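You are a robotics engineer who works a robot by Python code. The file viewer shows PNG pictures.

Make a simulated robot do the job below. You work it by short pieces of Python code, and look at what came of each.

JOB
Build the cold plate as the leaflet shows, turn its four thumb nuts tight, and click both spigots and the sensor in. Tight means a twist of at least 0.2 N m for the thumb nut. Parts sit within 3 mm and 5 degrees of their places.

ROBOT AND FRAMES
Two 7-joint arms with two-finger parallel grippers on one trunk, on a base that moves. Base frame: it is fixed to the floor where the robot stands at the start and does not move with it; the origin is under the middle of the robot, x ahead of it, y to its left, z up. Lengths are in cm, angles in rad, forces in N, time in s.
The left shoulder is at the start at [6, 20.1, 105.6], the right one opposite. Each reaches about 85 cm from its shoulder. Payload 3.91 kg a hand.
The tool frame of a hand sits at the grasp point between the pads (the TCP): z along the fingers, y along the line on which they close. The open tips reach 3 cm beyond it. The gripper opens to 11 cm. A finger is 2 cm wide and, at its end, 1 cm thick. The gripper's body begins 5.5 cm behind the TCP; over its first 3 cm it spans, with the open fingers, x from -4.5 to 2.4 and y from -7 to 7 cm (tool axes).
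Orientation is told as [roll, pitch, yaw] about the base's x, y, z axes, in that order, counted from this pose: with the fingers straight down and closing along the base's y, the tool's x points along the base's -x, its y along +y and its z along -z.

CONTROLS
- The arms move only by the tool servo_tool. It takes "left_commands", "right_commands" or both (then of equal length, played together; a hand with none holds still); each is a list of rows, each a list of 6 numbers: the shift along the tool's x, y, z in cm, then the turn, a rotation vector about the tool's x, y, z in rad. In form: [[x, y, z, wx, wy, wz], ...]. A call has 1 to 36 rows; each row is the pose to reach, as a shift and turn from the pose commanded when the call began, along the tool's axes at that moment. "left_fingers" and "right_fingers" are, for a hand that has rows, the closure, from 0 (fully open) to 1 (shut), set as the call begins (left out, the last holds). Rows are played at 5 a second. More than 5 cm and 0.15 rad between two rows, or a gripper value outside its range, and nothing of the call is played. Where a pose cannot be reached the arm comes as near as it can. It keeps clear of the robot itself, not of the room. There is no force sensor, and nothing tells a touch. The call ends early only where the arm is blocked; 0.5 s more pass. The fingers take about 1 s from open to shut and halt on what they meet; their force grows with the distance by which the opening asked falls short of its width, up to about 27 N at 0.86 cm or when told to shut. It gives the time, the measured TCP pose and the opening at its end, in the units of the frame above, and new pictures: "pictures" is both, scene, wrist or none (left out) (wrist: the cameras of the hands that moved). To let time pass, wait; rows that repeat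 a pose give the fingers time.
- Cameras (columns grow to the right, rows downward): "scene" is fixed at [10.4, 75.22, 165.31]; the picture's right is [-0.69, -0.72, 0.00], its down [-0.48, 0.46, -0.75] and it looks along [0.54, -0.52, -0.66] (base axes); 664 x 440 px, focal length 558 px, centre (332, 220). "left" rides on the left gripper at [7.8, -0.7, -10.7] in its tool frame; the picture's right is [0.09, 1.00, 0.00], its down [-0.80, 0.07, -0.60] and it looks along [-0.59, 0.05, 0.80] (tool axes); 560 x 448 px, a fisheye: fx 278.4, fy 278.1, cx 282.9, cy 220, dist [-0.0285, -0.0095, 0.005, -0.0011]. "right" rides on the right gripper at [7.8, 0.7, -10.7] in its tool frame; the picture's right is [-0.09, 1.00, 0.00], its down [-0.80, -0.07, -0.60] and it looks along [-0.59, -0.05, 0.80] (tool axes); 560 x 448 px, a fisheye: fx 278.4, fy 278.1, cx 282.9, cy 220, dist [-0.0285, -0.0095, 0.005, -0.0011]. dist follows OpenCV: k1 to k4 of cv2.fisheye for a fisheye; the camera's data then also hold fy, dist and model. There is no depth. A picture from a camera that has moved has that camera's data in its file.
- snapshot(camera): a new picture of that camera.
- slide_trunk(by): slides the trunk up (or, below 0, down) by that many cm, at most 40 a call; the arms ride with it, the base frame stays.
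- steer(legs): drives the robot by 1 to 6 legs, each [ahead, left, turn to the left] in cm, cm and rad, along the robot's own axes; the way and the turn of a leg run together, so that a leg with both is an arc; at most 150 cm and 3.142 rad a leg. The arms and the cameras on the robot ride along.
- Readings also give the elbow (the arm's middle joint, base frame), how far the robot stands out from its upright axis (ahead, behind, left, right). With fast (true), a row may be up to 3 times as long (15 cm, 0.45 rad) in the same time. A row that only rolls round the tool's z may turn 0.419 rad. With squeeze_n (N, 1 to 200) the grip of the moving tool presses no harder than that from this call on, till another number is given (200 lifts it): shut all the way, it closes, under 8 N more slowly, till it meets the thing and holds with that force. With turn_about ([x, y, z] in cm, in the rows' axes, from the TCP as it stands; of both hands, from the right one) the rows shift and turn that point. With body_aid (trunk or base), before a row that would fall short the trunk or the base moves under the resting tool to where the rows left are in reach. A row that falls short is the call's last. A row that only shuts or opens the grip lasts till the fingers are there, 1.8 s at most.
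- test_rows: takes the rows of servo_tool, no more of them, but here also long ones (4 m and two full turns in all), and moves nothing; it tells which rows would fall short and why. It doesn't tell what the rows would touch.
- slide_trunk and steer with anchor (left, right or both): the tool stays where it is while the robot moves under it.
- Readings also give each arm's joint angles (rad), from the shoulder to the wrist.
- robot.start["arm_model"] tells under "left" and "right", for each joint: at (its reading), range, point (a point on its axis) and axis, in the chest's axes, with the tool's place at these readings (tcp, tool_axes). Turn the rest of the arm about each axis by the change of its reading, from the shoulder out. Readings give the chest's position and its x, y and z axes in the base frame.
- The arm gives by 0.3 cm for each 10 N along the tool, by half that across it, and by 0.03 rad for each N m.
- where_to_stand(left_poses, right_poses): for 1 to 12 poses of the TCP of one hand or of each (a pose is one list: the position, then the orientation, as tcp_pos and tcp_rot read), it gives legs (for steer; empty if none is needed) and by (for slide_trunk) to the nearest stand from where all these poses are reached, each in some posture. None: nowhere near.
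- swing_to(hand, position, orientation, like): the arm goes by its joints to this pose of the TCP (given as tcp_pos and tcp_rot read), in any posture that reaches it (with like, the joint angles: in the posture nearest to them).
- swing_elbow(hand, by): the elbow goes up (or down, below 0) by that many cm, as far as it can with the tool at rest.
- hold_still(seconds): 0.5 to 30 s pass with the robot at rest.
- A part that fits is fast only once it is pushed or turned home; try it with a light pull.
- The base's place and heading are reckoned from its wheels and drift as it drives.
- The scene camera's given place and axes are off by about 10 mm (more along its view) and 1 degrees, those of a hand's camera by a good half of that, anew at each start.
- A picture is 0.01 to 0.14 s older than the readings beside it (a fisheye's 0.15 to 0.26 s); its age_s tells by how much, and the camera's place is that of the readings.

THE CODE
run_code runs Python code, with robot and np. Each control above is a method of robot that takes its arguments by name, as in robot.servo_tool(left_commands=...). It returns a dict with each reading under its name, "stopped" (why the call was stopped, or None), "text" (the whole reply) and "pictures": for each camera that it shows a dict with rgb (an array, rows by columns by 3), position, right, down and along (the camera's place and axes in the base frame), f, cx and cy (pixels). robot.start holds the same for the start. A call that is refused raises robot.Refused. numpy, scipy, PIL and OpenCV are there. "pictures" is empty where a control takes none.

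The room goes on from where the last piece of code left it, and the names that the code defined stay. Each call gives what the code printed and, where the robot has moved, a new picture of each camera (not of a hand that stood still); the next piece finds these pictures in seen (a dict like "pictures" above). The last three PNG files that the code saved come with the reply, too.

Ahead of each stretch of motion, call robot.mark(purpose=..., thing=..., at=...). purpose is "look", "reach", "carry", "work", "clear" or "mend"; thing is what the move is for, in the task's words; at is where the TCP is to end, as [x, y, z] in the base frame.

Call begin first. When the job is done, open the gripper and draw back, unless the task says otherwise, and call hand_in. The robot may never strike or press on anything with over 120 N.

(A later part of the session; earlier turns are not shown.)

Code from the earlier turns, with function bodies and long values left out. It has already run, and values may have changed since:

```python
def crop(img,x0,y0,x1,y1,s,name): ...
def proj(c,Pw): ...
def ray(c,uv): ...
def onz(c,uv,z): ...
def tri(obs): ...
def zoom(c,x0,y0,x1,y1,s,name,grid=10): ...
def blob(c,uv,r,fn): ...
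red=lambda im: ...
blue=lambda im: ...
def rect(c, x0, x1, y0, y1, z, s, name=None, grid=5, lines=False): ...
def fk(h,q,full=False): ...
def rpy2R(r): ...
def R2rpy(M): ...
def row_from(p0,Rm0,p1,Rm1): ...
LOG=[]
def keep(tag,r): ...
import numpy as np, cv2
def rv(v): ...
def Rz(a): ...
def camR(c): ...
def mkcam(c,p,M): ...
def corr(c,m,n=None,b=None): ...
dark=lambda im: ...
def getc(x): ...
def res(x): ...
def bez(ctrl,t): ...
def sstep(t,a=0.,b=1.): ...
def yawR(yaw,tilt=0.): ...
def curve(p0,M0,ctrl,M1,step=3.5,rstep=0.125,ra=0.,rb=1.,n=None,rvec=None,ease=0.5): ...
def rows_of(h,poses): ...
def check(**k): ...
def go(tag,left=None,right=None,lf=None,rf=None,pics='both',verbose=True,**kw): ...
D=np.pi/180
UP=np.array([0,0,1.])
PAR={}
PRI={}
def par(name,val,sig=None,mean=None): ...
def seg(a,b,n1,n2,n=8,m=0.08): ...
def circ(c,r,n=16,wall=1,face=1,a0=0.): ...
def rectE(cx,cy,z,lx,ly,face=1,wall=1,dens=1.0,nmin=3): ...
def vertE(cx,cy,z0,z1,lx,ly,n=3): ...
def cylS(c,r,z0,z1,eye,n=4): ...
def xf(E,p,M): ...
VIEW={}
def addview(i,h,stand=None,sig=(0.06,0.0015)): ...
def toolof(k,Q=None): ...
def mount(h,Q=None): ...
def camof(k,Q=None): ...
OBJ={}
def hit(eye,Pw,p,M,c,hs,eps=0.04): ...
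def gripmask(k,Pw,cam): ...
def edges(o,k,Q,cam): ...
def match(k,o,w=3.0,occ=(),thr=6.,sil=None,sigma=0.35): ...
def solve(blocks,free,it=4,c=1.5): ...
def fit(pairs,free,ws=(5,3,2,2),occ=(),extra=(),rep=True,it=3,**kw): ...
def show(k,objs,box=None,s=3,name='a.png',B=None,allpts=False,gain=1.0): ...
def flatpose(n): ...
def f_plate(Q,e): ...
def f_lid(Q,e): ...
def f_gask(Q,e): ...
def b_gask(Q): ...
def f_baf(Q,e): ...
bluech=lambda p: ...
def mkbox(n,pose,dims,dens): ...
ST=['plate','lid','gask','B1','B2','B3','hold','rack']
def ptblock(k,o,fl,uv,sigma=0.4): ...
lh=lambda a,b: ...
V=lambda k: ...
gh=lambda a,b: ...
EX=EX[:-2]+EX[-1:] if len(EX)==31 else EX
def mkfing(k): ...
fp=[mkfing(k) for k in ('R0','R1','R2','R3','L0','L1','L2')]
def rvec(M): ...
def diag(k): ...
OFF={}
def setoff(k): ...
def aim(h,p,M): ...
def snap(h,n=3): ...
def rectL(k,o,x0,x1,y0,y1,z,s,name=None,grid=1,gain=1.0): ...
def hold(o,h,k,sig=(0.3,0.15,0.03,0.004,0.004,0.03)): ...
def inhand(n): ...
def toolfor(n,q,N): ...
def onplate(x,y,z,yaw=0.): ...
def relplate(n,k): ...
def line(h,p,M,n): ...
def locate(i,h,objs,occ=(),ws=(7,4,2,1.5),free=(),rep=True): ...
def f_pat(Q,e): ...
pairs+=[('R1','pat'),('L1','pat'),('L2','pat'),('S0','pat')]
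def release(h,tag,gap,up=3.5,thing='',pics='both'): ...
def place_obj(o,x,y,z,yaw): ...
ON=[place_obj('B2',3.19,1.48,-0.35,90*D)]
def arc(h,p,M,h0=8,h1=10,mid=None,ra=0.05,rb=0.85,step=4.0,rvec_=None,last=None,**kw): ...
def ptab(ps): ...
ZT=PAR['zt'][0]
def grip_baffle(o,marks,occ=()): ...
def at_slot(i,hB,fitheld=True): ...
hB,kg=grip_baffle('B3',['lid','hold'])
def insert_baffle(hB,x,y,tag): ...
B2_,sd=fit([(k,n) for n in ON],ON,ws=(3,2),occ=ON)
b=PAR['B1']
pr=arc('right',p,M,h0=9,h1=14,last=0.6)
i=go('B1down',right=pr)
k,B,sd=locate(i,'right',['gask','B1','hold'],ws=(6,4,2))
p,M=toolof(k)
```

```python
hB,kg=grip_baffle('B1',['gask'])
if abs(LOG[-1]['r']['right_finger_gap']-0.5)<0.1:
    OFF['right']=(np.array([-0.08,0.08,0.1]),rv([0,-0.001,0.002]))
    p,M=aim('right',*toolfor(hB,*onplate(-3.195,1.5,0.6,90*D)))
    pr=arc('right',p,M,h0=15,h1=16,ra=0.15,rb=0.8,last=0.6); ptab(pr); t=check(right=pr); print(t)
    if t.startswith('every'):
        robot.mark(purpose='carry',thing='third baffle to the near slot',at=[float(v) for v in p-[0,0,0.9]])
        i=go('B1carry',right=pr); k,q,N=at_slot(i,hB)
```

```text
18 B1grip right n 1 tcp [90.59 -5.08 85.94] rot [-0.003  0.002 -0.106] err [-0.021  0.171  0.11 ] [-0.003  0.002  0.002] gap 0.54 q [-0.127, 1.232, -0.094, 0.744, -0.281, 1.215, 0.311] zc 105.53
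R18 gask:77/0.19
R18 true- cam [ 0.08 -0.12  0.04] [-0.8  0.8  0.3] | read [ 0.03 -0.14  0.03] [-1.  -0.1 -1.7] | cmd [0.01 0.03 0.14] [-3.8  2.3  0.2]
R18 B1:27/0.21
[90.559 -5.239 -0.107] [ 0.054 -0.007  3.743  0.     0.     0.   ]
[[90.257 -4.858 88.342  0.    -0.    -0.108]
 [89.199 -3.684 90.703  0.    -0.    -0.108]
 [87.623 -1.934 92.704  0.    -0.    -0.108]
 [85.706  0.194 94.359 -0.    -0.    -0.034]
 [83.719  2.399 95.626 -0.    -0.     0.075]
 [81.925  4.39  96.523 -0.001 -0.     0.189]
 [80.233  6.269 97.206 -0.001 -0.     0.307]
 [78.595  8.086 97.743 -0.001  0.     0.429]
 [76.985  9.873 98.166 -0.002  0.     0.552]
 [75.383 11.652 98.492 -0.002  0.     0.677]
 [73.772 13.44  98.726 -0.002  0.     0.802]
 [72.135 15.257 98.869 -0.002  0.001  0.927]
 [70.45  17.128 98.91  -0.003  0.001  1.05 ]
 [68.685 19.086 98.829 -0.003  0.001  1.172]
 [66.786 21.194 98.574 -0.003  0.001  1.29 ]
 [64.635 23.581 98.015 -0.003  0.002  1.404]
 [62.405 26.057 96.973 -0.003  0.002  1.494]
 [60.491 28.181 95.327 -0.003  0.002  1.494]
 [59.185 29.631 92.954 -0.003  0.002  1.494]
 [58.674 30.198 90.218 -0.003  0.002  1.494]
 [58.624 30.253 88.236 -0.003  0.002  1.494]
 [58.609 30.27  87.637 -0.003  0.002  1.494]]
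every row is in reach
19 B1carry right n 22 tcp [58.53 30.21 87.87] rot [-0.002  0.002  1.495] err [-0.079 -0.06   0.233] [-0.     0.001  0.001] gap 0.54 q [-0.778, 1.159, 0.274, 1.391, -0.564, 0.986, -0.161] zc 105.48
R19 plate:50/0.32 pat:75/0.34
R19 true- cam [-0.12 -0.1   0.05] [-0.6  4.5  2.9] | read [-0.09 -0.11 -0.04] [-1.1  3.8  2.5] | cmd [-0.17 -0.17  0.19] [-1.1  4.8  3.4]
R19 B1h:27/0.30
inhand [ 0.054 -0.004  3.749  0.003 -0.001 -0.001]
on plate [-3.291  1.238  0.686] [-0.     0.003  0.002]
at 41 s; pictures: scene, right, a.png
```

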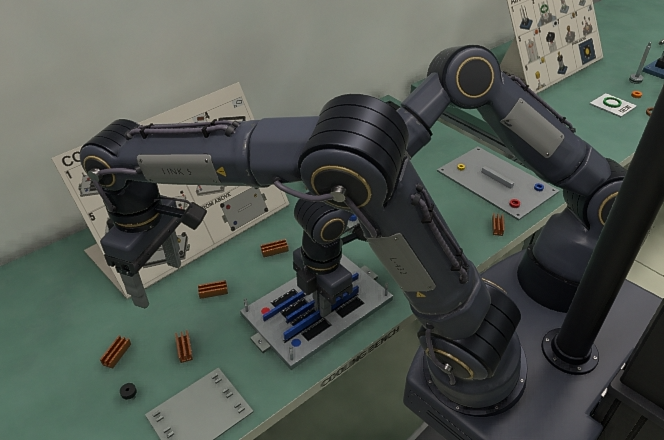

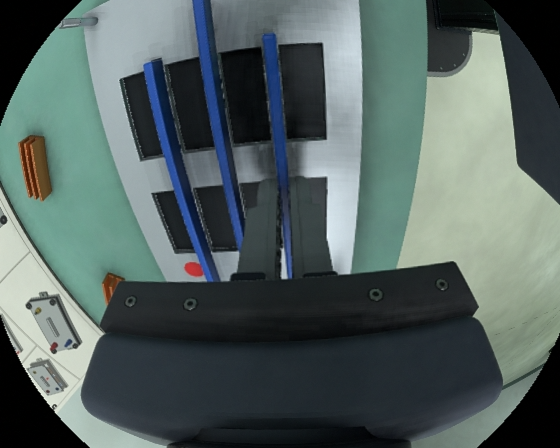

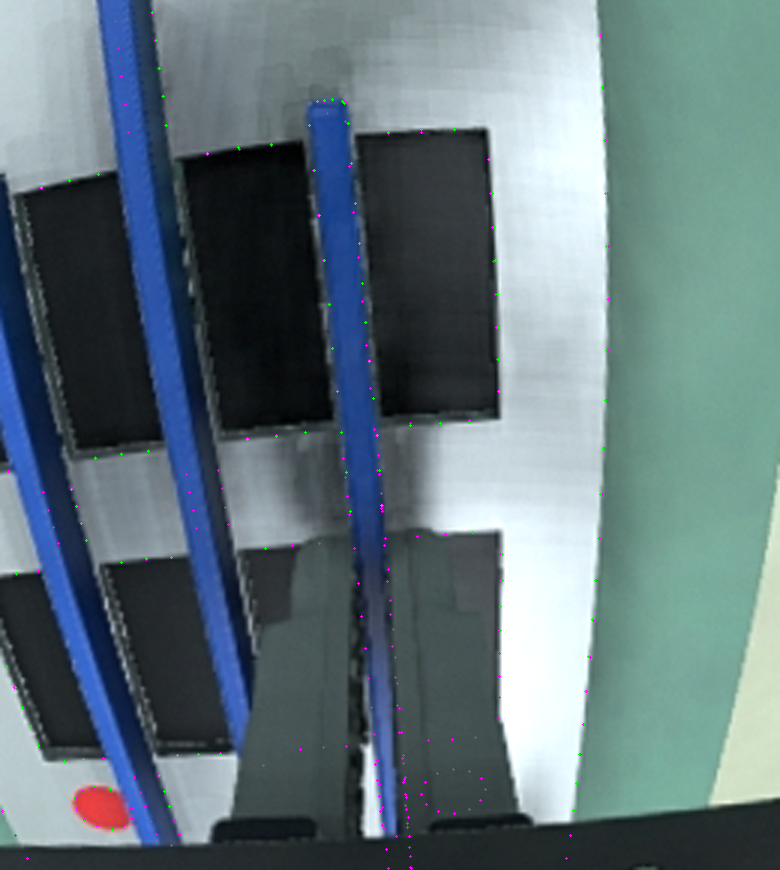

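```python
p,M=aim('right',*toolfor(hB,*onplate(-3.195,1.5,0.25,90*D)))
i=go('B1mouth',right=line('right',p,M,2),pics='wrist'); k,q,N=at_slot(i,hB)
if abs(q[0]+3.195)<0.15 and abs(q[1]-1.5)<0.15:
    k,q,N=insert_baffle(hB,-3.195,1.5,'B1in')
```

```text
20 B1mouth right n 2 tcp [58.51 30.57 87.19] rot [-0.002  0.002  1.495] err [-0.205  0.046 -0.011] [-0.     0.004  0.003] gap 0.54 q [-0.78, 1.176, 0.271, 1.375, -0.564, 0.983, -0.162] zc 105.48
R20 plate:48/0.31 pat:79/0.31
R20 true- cam [ 0.05 -0.23  0.08] [-0.8  4.4  1.8] | read [ 0.07 -0.17  0.3 ] [-1.5  4.2  1.9] | cmd [-0.14 -0.12  0.29] [-1.5  7.7  5. ]
R20 B1h:27/0.26
inhand [ 0.063 -0.007  3.748  0.004 -0.    -0.   ]
on plate [-3.175  1.538  0.346] [-0.002  0.002  0.001]
21 B1in right n 4 tcp [58.41 30.48 87.11] rot [-0.007 -0.008  1.493] err [-0.272 -0.003  0.805] [0.008 0.    0.002] gap 0.54 q [-0.782, 1.176, 0.267, 1.388, -0.571, 0.958, -0.152] zc 105.63
R21 plate:43/0.25 pat:76/0.31
R21 true- cam [0.03 0.1  0.01] [0.1 2.4 0.6] | read [ 0.1  -0.04 -0.04] [0.3 0.9 2.6] | cmd [-0.17 -0.05  0.77] [8.4 1.2 4.9]
R21 B1h:27/0.42
inhand [ 0.062 -0.011  3.754  0.006 -0.002 -0.001]
on plate [-3.207  1.613 -0.076] [ 0.012 -0.009  0.   ]
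at 43 s; pictures: scene, right, a.png
```

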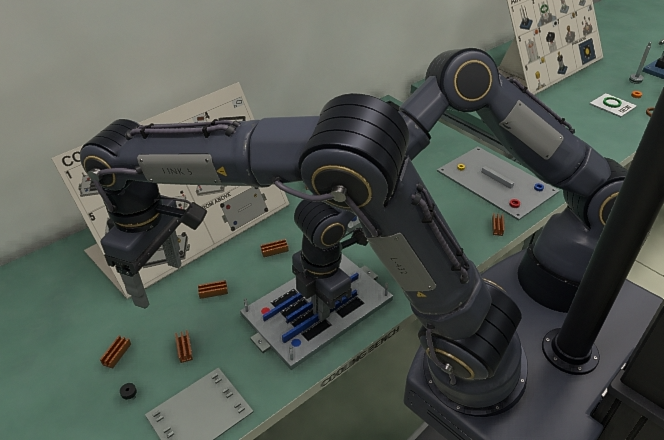

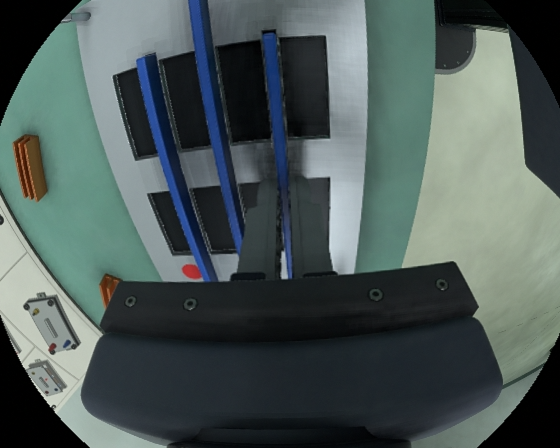

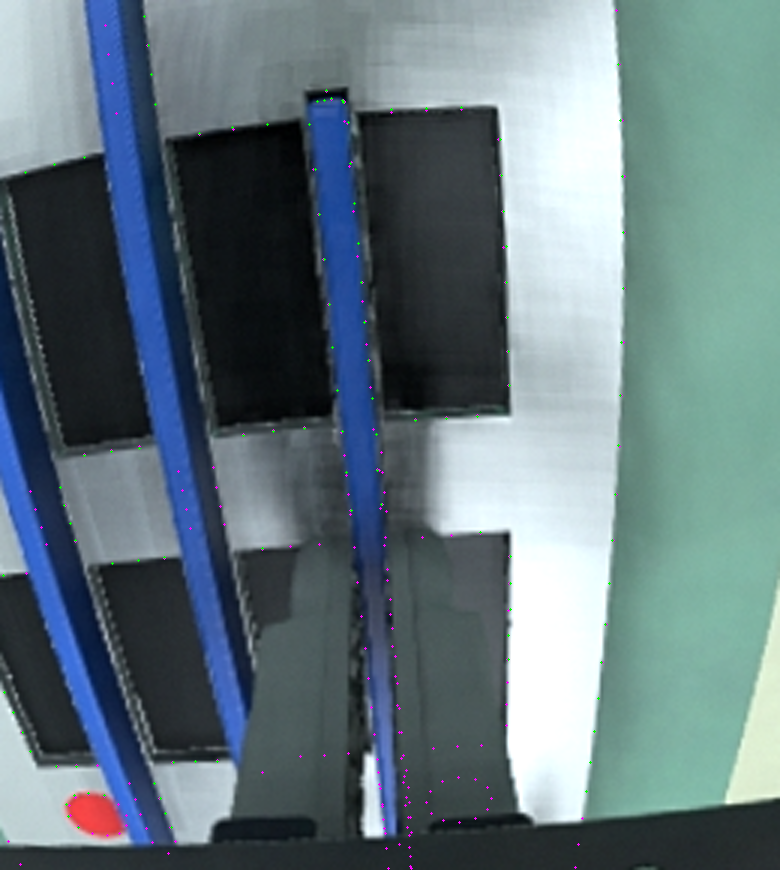

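```python
setoff('R20')
robot.mark(purpose='mend',thing='third baffle, its end off the rim and into the slot',at=[58.5,30.3,86.9])
ps=[aim('right',*toolfor(hB,*onplate(-3.19,y,z,90*D))) for y,z in ((1.46,0.0),(1.40,0.0),(1.40,-0.25),(1.42,-0.5))]
i=go('B1in2',right=ps); k,q,N=at_slot(i,hB)
```

```text
22 B1in2 right n 4 tcp [58.49 30.32 86.82] rot [-0.01   0.013  1.494] err [-0.198 -0.086  0.459] [-0.012 -0.004  0.004] gap 0.54 q [-0.791, 1.187, 0.26, 1.375, -0.571, 0.981, -0.152] zc 105.62
R22 plate:43/0.31 pat:74/0.34
R22 true- cam [ 0.01 -0.02  0.06] [9.2 4.4 0.2] | read [ 0.03 -0.01  0.16] [7.9 3.3 0.3] | cmd [-0.17 -0.1   0.62] [-4.  -0.6  4.1]
R22 B1h:27/0.26
inhand [ 0.064 -0.008  3.753  0.006 -0.001 -0.001]
on plate [-3.194  1.436 -0.163] [-0.002 -0.008 -0.001]
at 44 s; pictures: scene, a.png
```

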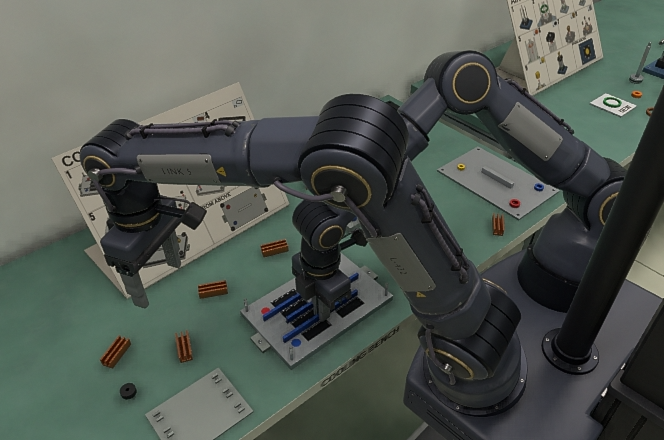

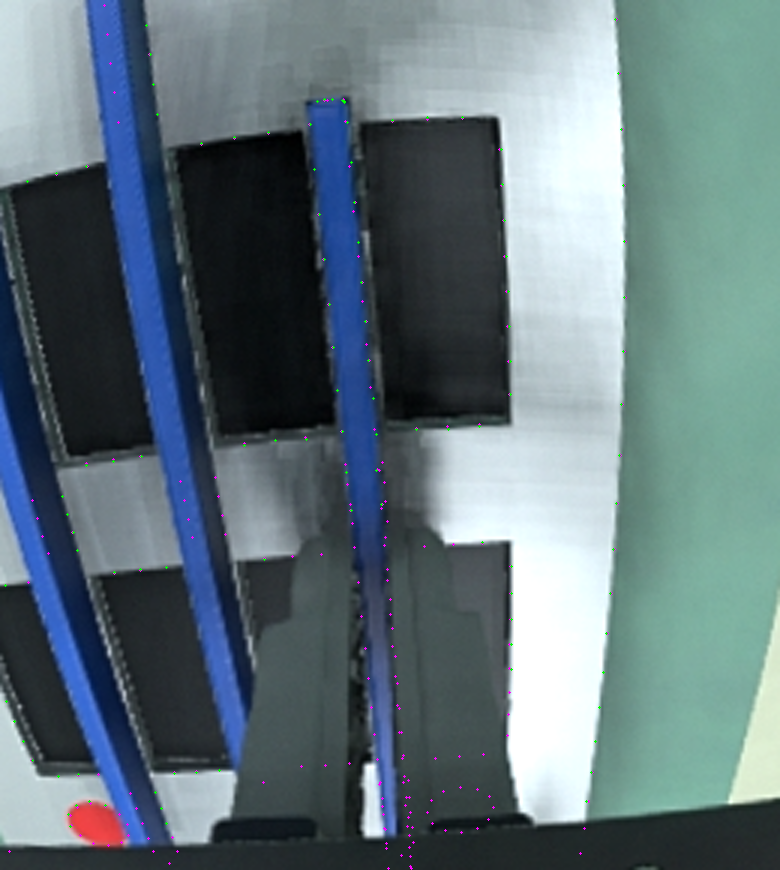

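```python
i=release('right','B1rel',2.2,thing='third baffle')
ON.append(place_obj('B1',-3.19,1.45,-0.3,90*D))
k,B,sd=locate(i,'right',['plate','pat'],occ=ON,ws=(4,2,1.5))
for n in ON: PRI[n]=(PRI[n][0],np.array([.3,.3,.3,.02,.01,.05]))
B2_,sd=fit([(k,'B1p')],['B1p'],ws=(3,2),occ=ON); print(PAR['B1p'],sd)
show(k,['plate','pat']+ON,(120,0,380,290),4,'a.png',B=B+B2_,gain=1.3)
zoom(LOG[i]['pics']['scene'],235,240,400,375,7,'b.png')
```

```text
23 B1rel right n 4 tcp [58.49 30.66 90.04] rot [-0.007  0.001  1.495] err [-0.198  0.254  0.179] [ 0.    -0.002  0.005] gap 2.19 q [-0.792, 1.127, 0.283, 1.372, -0.546, 1.033, -0.168] zc 105.63
R23 plate:57/0.31 pat:84/0.38
R23 true- cam [ 0.05 -0.06  0.13] [-1.1  6.   1.4] | read [ 0.03 -0.2   0.06] [-1.3  2.8  1.4] | cmd [-0.17  0.05  0.24] [-1.   0.9  6.2]
R23 B1p:60/0.16
[-3.19   1.478 -0.341  0.017 -0.003  0.001] {'B1p': array([0.005, 0.014, 0.108, 0.014, 0.005, 0.001])}
at 45 s; pictures: scene, right, a.png, b.png
```

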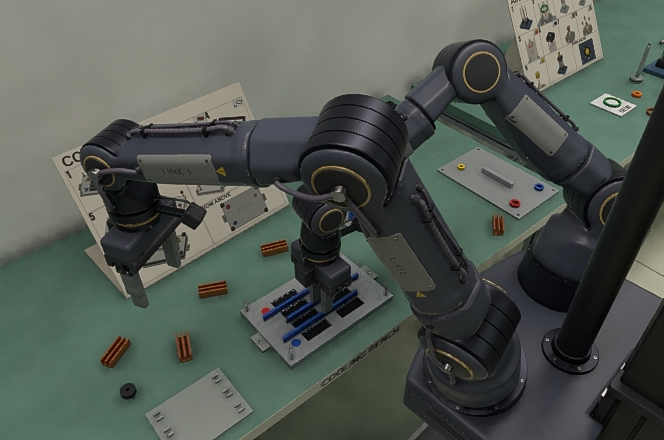

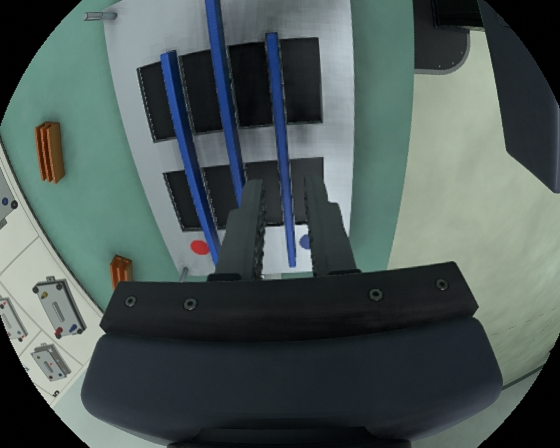

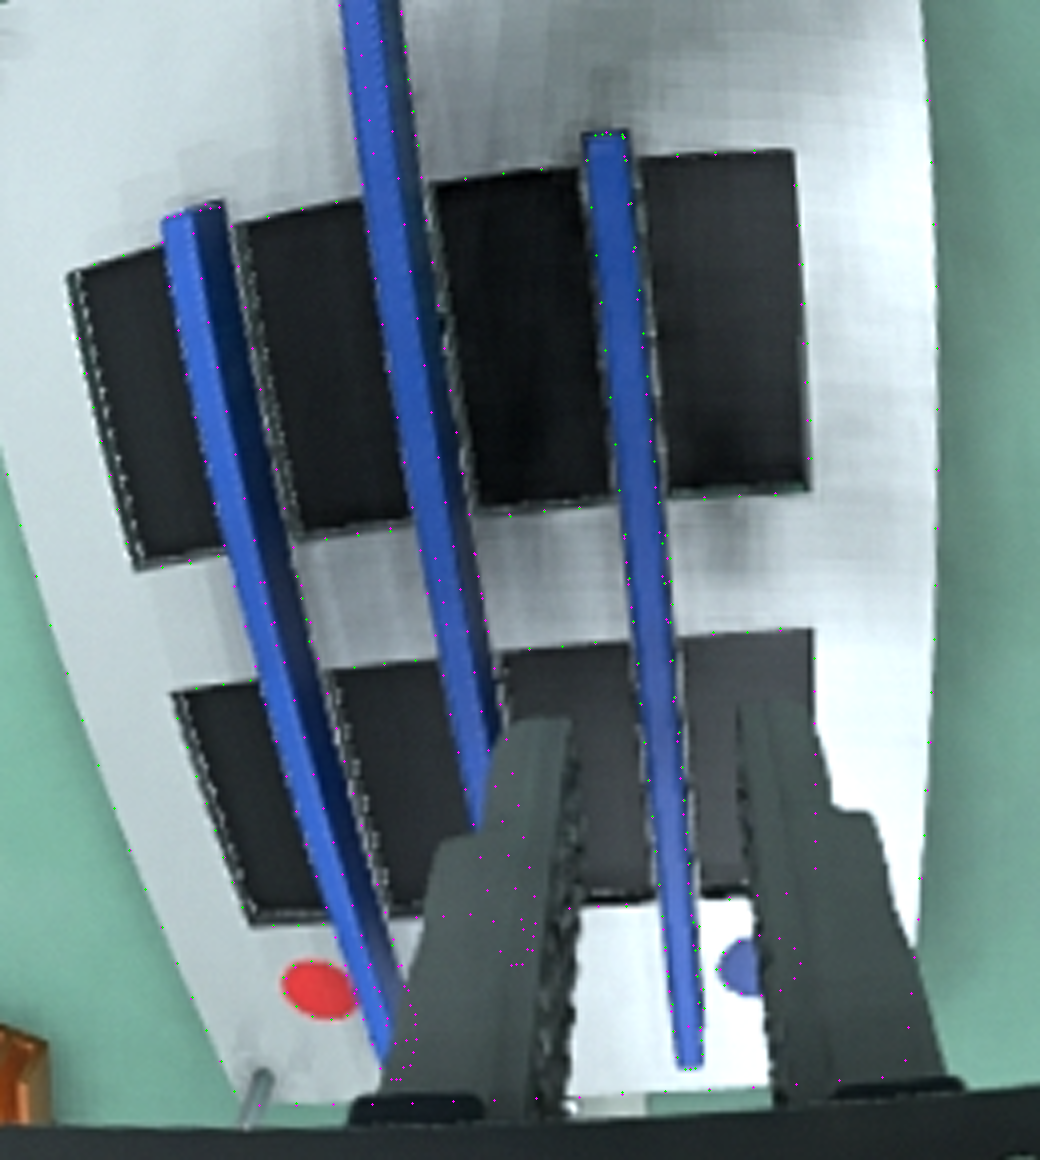

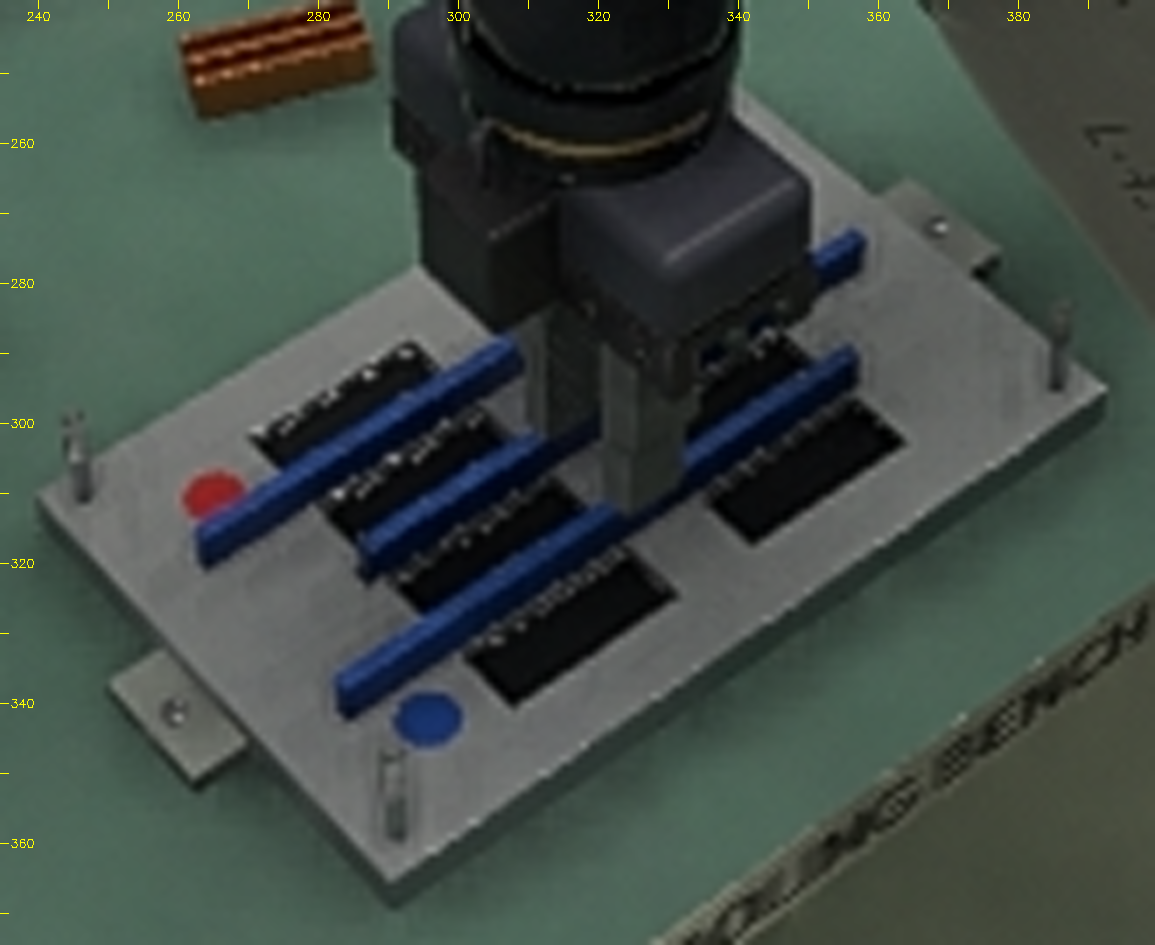

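```python
PAR['B1p']=np.array([-3.18,1.48,-0.3,0,0,0.001])
par('finD',[5.4,2.05,1.6,0.3],[.3,.2,.2,.1])
def f_fin(Q,e):
    l,w,h,t=Q['finD']; o=[rectE(0,0,0,l,w,-1,dens=(8,4)),vertE(0,0,0,h,l,w)]
    for y in (-(w-t)/2,0,(w-t)/2):
        for s in (1,-1):
            o.append(seg([-l/2,y+s*t/2,h],[l/2,y+s*t/2,h],UP,np.array([0,s,0.]),8,0.08))
            o.append(seg([s*l/2,y-t/2,h],[s*l/2,y+t/2,h],UP,np.array([s,0,0.]),1,0.5))
    return np.vstack(o)
def sel_fin(E,f1,f2,k):
    # no vertical edges that lie inside the outline
    vert=np.abs(E[:,5])>0.8
    return ~(vert&(f1>0)&(f2>0))
def mkfin(n,v):
    par(n,v); OBJ[n]={'names':[n,'finD','zt'],'fn':f_fin,'pose':flatpose(n),'sel':sel_fin,'along':0.6,'boxes':lambda Q:[([0,0,Q['finD'][2]/2],Q['finD'][:3]/2)]}
def fin_init(k,uv,r=22):
    c=camof(k); u,v=int(uv[0]),int(uv[1]); im=c['rgb'].astype(float); m=((im[...,0]-im[...,1])>12)&(im[...,1]>im[...,2])
    n,lab=cv2.connectedComponents(cv2.morphologyEx(m.astype(np.uint8),cv2.MORPH_CLOSE,np.ones((3,3))))
    ys,xs=np.where(lab==lab[v,u]); Pw=np.array([onz(c,q,PAR['zt'][0]+0.9) for q in zip(xs,ys)])[:,:2]
    mu=Pw.mean(0); w,U=np.linalg.eigh(np.cov(Pw.T)); return [mu[0],mu[1],np.arctan(U[1,1]/U[0,1])]
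for n,k,uv in (('F1','L2',(287,202)),('F2','L2',(255,128)),('F3','L1',(333,195)),('F4','L1',(242,190)),('F5','R1',(364,186)),('F6','R1',(344,229)),('F8','R0',(289,146))):
    mkfin(n,fin_init(k,uv)); print(n,PAR[n])
mkfin('F7',[105.6,3.0,-72*D])
par('nutD',[1.3,1.0,0.33],0.2)
def f_nut(Q,e):
    r,h,ri=Q['nutD']; return np.vstack([circ([0,0,h],r,20),circ([0,0,0],r,20,1,-1),circ([0,0,h],ri,10,-1)])
for n,v in (('N1',[70,63.6]),('N2',[63.1,3.5]),('N3',[80.1,-9.6]),('N4',[86.5,-9.4])):
    par(n,v+[0],[1e3,1e3,1e-6]); OBJ[n]={'names':[n,'nutD','zt'],'fn':f_nut,'pose':flatpose(n),'along':0.4,'sil':False,'sel':lambda E,f1,f2,k:np.ones(len(E),bool)}
show('R17',['F5','F6','F7','N3','N4'],(120,0,520,260),3,'a.png'); show('R1',['F5','F6','F7','F4','F3','N2','N3','N4'],(250,50,530,290),4,'b.png'); show('L2',['F1','F2','F3','F4','N1'],(40,60,380,240),4,'c.png');
```

```text
F1 [78.909 61.912 -1.126]
F2 [71.26  52.59  -0.449]
F3 [78.949 40.602  1.01 ]
F4 [79.569 24.417  1.17 ]
F5 [82.5    6.096  0.365]
F6 [92.276  2.86  -0.562]
F8 [ 50.348 -16.244  -0.955]
at 45 s; pictures: a.png, b.png, c.png
```

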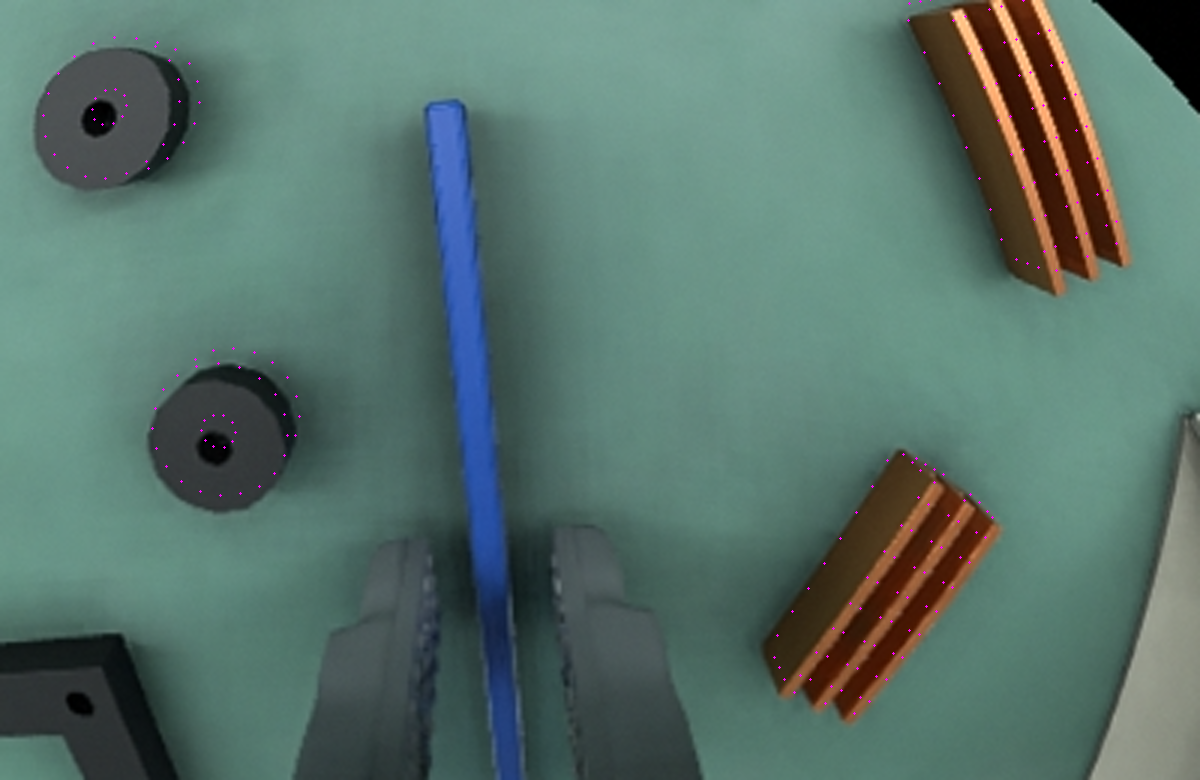

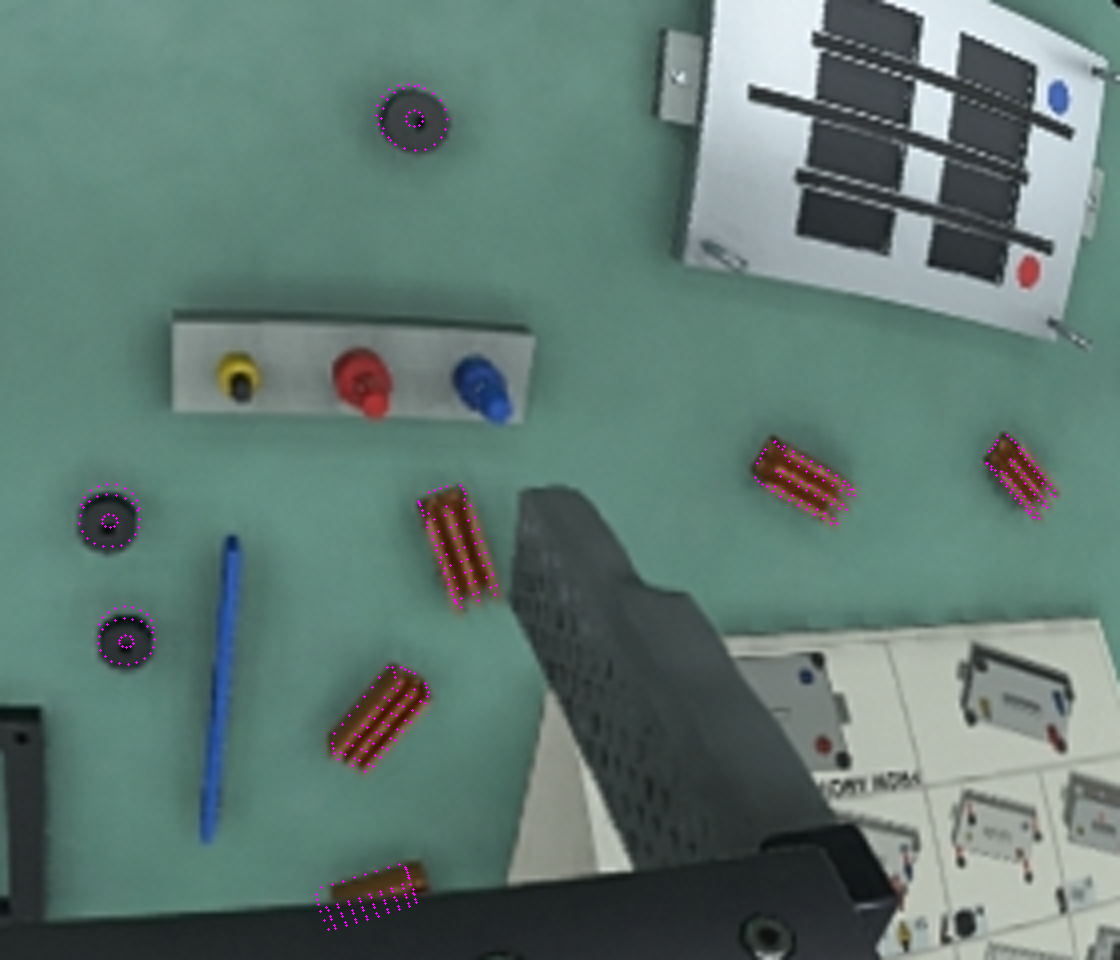

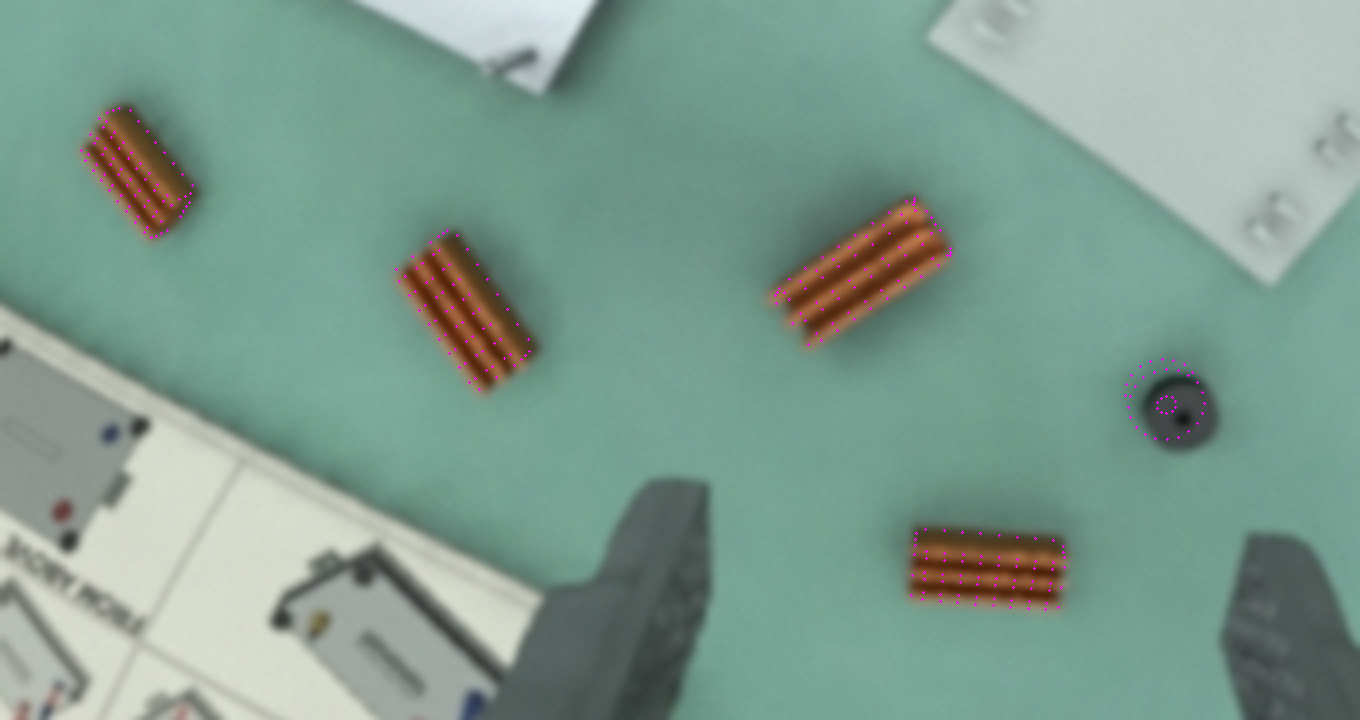

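```python
copper=lambda p: p[...,0]-p[...,1]
def f_fins(Q,e):
    l,w,h,t=Q['finD']; o=[rectE(0,0,0,l,w,-1,dens=(10,5)),vertE(0,0,0,h,l,w)]
    for s in (1,-1):
        o.append(seg([-l/2,s*w/2,h],[l/2,s*w/2,h],UP,np.array([0,s,0.]),10,0.06))
        for y in (-(w-t)/2,0,(w-t)/2): o.append(seg([s*l/2,y-t/2,h],[s*l/2,y+t/2,h],UP,np.array([s,0,0.]),1,0.5))
    return np.vstack(o)
def outl(n):
    ob=dict(OBJ[n]); ob.update(fn=f_fins,sil=True,chan=copper); OBJ[n+'s']=ob; return n+'s'
FINS=['F%d'%j for j in range(1,9)]; NUTS=['N1','N2','N3','N4']
for n in FINS: outl(n)
PAR['F5'][0]+=0.3; PAR['F6'][0]+=0.1; PAR['N3'][:2]+=[0.15,-0.1]; PAR['N4'][:2]+=[0.25,-0.05]; PAR['N1'][:2]+=[0.4,0.7]; PAR['N2'][:2]+=[0.1,0.1]; PAR['F7'][:2]+=[-0.5,0.5]
fv={'F1':['S0','L1','L2'],'F2':['S0','L1','L2','R1'],'F3':['S0','L1','L2','R1','L0'],'F4':['S0','L1','L2','R1','R8','R11','R16','R14','R23'],'F5':['S0','R1','R17','R18'],'F6':['S0','R1','R17','R18'],'F8':['S0','R0','R1','R2','R3'],'F7':['R1','S0']}
nv={'N1':['S0','L1','L2'],'N2':['S0','L1','R1','R2','R12'],'N3':['S0','R1','R17','R18'],'N4':['S0','R1','R2','R17','R18']}
lfS=np.array([(238,82),(290,203),(127,298),(52,157)],np.float32)
VIEW['S0']['mask']=lambda uv:np.array([cv2.pointPolygonTest(lfS,(float(a),float(b)),True)>-1.5 for a,b in uv])
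fpairs=[(k,n+'s') for n in fv for k in fv[n]]; npairs=[(k,n) for n in nv for k in nv[n]]
B,sd=fit(fpairs,FINS+['finD'],ws=(4,3,2),rep=False)
B,sd=fit(npairs,NUTS+['nutD'],ws=(3,2,1.5),rep=False)
fpairs2=[(k,n) for n in fv for k in fv[n] if k[0]=='R' and int(k[1:])>5]
def allblocks(w=1.5):
    Bs=[match(kk,o,w) for kk,o in pairs+fp+fpairs+npairs+fpairs2 if o not in ('B1','B2','B3')]
    for kk,v in VIEW.items():
        if 'objs' in v: Bs+=[match(kk,o,w,v['occ']) for o in v['objs'] if o not in ('B1','B2','B3')]
    return [b for b in Bs if b]
for it in range(2):
    Bs=allblocks(); names_=list(dict.fromkeys(n for b in Bs for n in b['names']))
    sd=solve(Bs+EX,names_,it=2)
for n in ['zt','mright','mleft','mscene','plate','plateD','patD','fingD','finD','nutD','lidD','gaskD']+FINS+NUTS: print(n,PAR[n],sd[n])
for kk in VIEW:
    if kk[0]=='R' and 'n'+kk in names_: diag(kk)
show('R17',['F5','F6','F7','N3','N4'],(120,0,520,260),3,'a.png',B=Bs); show('R1',['F5','F6','F7'],(290,160,420,290),8,'b.png',B=Bs); show('S0',['F5','F6','F7'],(255,140,345,220),10,'c.png',B=Bs);
```

```text
zt [82.161] [0.043]
mright [ 0.583 -0.185 -0.09  -0.004  0.007 -0.002] [0.013 0.01  0.036 0.001 0.001 0.   ]
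mleft [ 0.619 -0.089  0.113  0.017  0.005 -0.014] [0.018 0.015 0.038 0.001 0.001 0.001]
mscene [ 0.779  0.254 -1.689  0.006  0.004  0.009] [0.077 0.061 0.078 0.    0.001 0.   ]
plate [61.612 28.624 -0.074] [0.021 0.024 0.001]
plateD [16.203 24.991  1.212  4.813  8.816  0.868] [0.012 0.018 0.011 0.006 0.008 0.004]
patD [ 3.209  1.474 17.883  0.723  4.102  5.739  2.315] [0.003 0.009 0.022 0.003 0.003 0.005 0.008]
fingD [0.971 3.001 0.105 0.952] [0.004 0.03  0.008 0.005]
finD [5.524 2.187 1.673 0.305] [0.006 0.004 0.005 0.003]
nutD [1.275 1.293 0.315] [0.002 0.01  0.003]
lidD [24.956 16.181  0.446 11.473  7.087  0.342] [0.02  0.015 0.015 0.01  0.007 0.004]
gaskD [16.149 24.946  1.275 12.273 21.074] [0.021 0.021 0.012 0.018 0.02 ]
F1 [78.872 61.912 -1.108] [0.037 0.042 0.006]
F2 [71.362 52.595 -0.457] [0.031 0.035 0.004]
F3 [79.004 40.849  1.03 ] [0.029 0.031 0.005]
F4 [79.464 24.503  1.148] [0.025 0.024 0.002]
F5 [82.851  6.225  0.356] [0.025 0.023 0.002]
F6 [92.329  2.792 -0.61 ] [0.028 0.024 0.002]
F7 [105.561   3.938  -1.242] [0.049 0.044 0.018]
F8 [ 50.222 -16.295  -0.946] [0.027 0.026 0.004]
N1 [70.079 64.334  0.   ] [0.035 0.043 0.   ]
N2 [63.21  3.62  0.  ] [0.021 0.022 0.   ]
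N3 [80.295 -9.654  0.   ] [0.025 0.023 0.   ]
N4 [86.708 -9.404  0.   ] [0.026 0.024 0.   ]
R0 true- cam [ 0.38  0.01 -0.08] [-1.1  0.6  2.5] | read [ 0.29  0.12 -0.  ] [-1.7 -1.2  2. ]
R1 true- cam [-0.05 -0.01 -0.02] [ 0.2 -0.3  0.6] | read [-0.03  0.01  0.04] [-0.4 -1.1  1.6]
R2 true- cam [ 0.08 -0.03 -0.21] [-0.4  0.5  0.1] | read [ 0.04  0.01 -0.17] [-1.1  0.8  0. ] | cmd [-0.02 -0.06 -0.25] [ 1.6  2.5 -1.6]
R3 true- cam [-0.14  0.04  0.04] [-1.2  2.3 -3.5] | read [-0.    0.09 -0.07] [ 1.7  0.7 -1. ] | cmd [0.18 0.13 0.2 ] [-2.2  2.1  1.7]
R5 true- cam [-0.05  0.16  0.05] [-0.3 -0.2  2.3] | read [-0.01 -0.05  0.03] [-1.  -2.2  2.4] | cmd [-0.05  0.07  0.15] [ 0.  -2.5  3.4]
R8 true- cam [-0.01  0.1   0.09] [-0.9 -1.4  0.9] | read [-0.12  0.08 -0.02] [-0.4 -0.5  0.8] | cmd [-0.03  0.12  0.27] [ 1.7 -0.5  1.3]
R9 true- cam [ 0.03 -0.01  0.  ] [-1.5  1.8  0.7] | read [ 0.   -0.1  -0.06] [-0.9  2.1  0.1] | cmd [-0.03  0.05  0.33] [ 1.3 -1.7  2. ]
R10 true- cam [ 0.01 -0.17  0.06] [ 0.4  0.9 -0.7] | read [ 0.04 -0.06  0.02] [-0.4 -1.8  0.4] | cmd [-0.1   0.01  0.5 ] [-0.6 -4.3  1.8]
R11 true- cam [-0.08  0.05 -0.07] [-0.8 -1.4 -1.7] | read [-0.12  0.01 -0.17] [-0.5 -3.3 -0. ] | cmd [-0.07  0.03  0.27] [-0.7 -5.8  1.4]
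R12 true- cam [ 0.14 -0.07  0.02] [-0.4  1.5  0.6] | read [ 0.05 -0.02 -0.06] [-0.5  1.7  0.8] | cmd [-0.13  0.12  0.13] [ 2.5  1.4 -0. ]
R13 true- cam [ 0.05 -0.17 -0.04] [-0.3  1.   1.4] | read [ 0.05 -0.06 -0.03] [-0.7 -0.1  0.9] | cmd [-0.08  0.11  0.18] [1.5 1.7 0.1]
R14 true- cam [-0.12  0.02  0.01] [-1.4 -3.1  0.9] | read [ 0.03 -0.   -0.04] [ 0.2 -4.8  1.3] | cmd [-0.12  0.14 -0.06] [ 3.6 -1.2  3.1]
R15 true- cam [0.01 0.06 0.03] [-1.3 -0.2  0.4] | read [-0.06 -0.1   0.04] [-1.   0.  -0.2] | cmd [-0.17  0.12  0.22] [ 0.3 -4.2  3.4]
R16 true- cam [-0.14 -0.08  0.06] [-2.3 -2.   0.1] | read [0.05 0.06 0.03] [-0.5 -0.8  0.3] | cmd [-0.21 -0.02  0.05] [ 0.8 -5.   3.8]
R17 true- cam [ 0.17 -0.11 -0.07] [-0.  -1.1 -0.3] | read [ 0.07 -0.04  0.08] [-3.  -0.3 -2.3] | cmd [0.   0.15 0.15] [-3.8  1.8 -0.5]
R18 true- cam [ 0.07 -0.05 -0.03] [-2.   1.1 -0.1] | read [ 0.02 -0.08 -0.04] [-2.2  0.3 -2.1] | cmd [0.   0.1  0.07] [-5.   2.6 -0.2]
R19 true- cam [-0.14 -0.06  0.08] [-0.2  3.5  1.9] | read [-0.12 -0.07 -0.01] [-0.7  2.9  1.5] | cmd [-0.2  -0.13  0.22] [-0.7  3.9  2.4]
R20 true- cam [ 0.02 -0.19  0.11] [-0.2  3.4  0.7] | read [ 0.04 -0.13  0.33] [-0.9  3.2  0.8] | cmd [-0.17 -0.08  0.32] [-0.9  6.7  3.8]
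R21 true- cam [0.   0.14 0.04] [ 0.1  1.9 -0.7] | read [ 0.08 -0.   -0.01] [0.3 0.3 1.4] | cmd [-0.2 -0.   0.8] [8.5 0.7 3.6]
R22 true- cam [-0.02  0.02  0.09] [ 9.8  3.3 -0.8] | read [0.   0.03 0.19] [ 8.6  2.1 -0.7] | cmd [-0.2  -0.06  0.65] [-3.4 -1.8  3.1]
R23 true- cam [-0.02 -0.    0.14] [-2.2 -0.1  0. ] | read [-0.05 -0.15  0.07] [-2.5 -3.3  0.1] | cmd [-0.24  0.11  0.24] [-2.2 -5.1  4.8]
at 45 s; pictures: a.png, b.png, c.png
```

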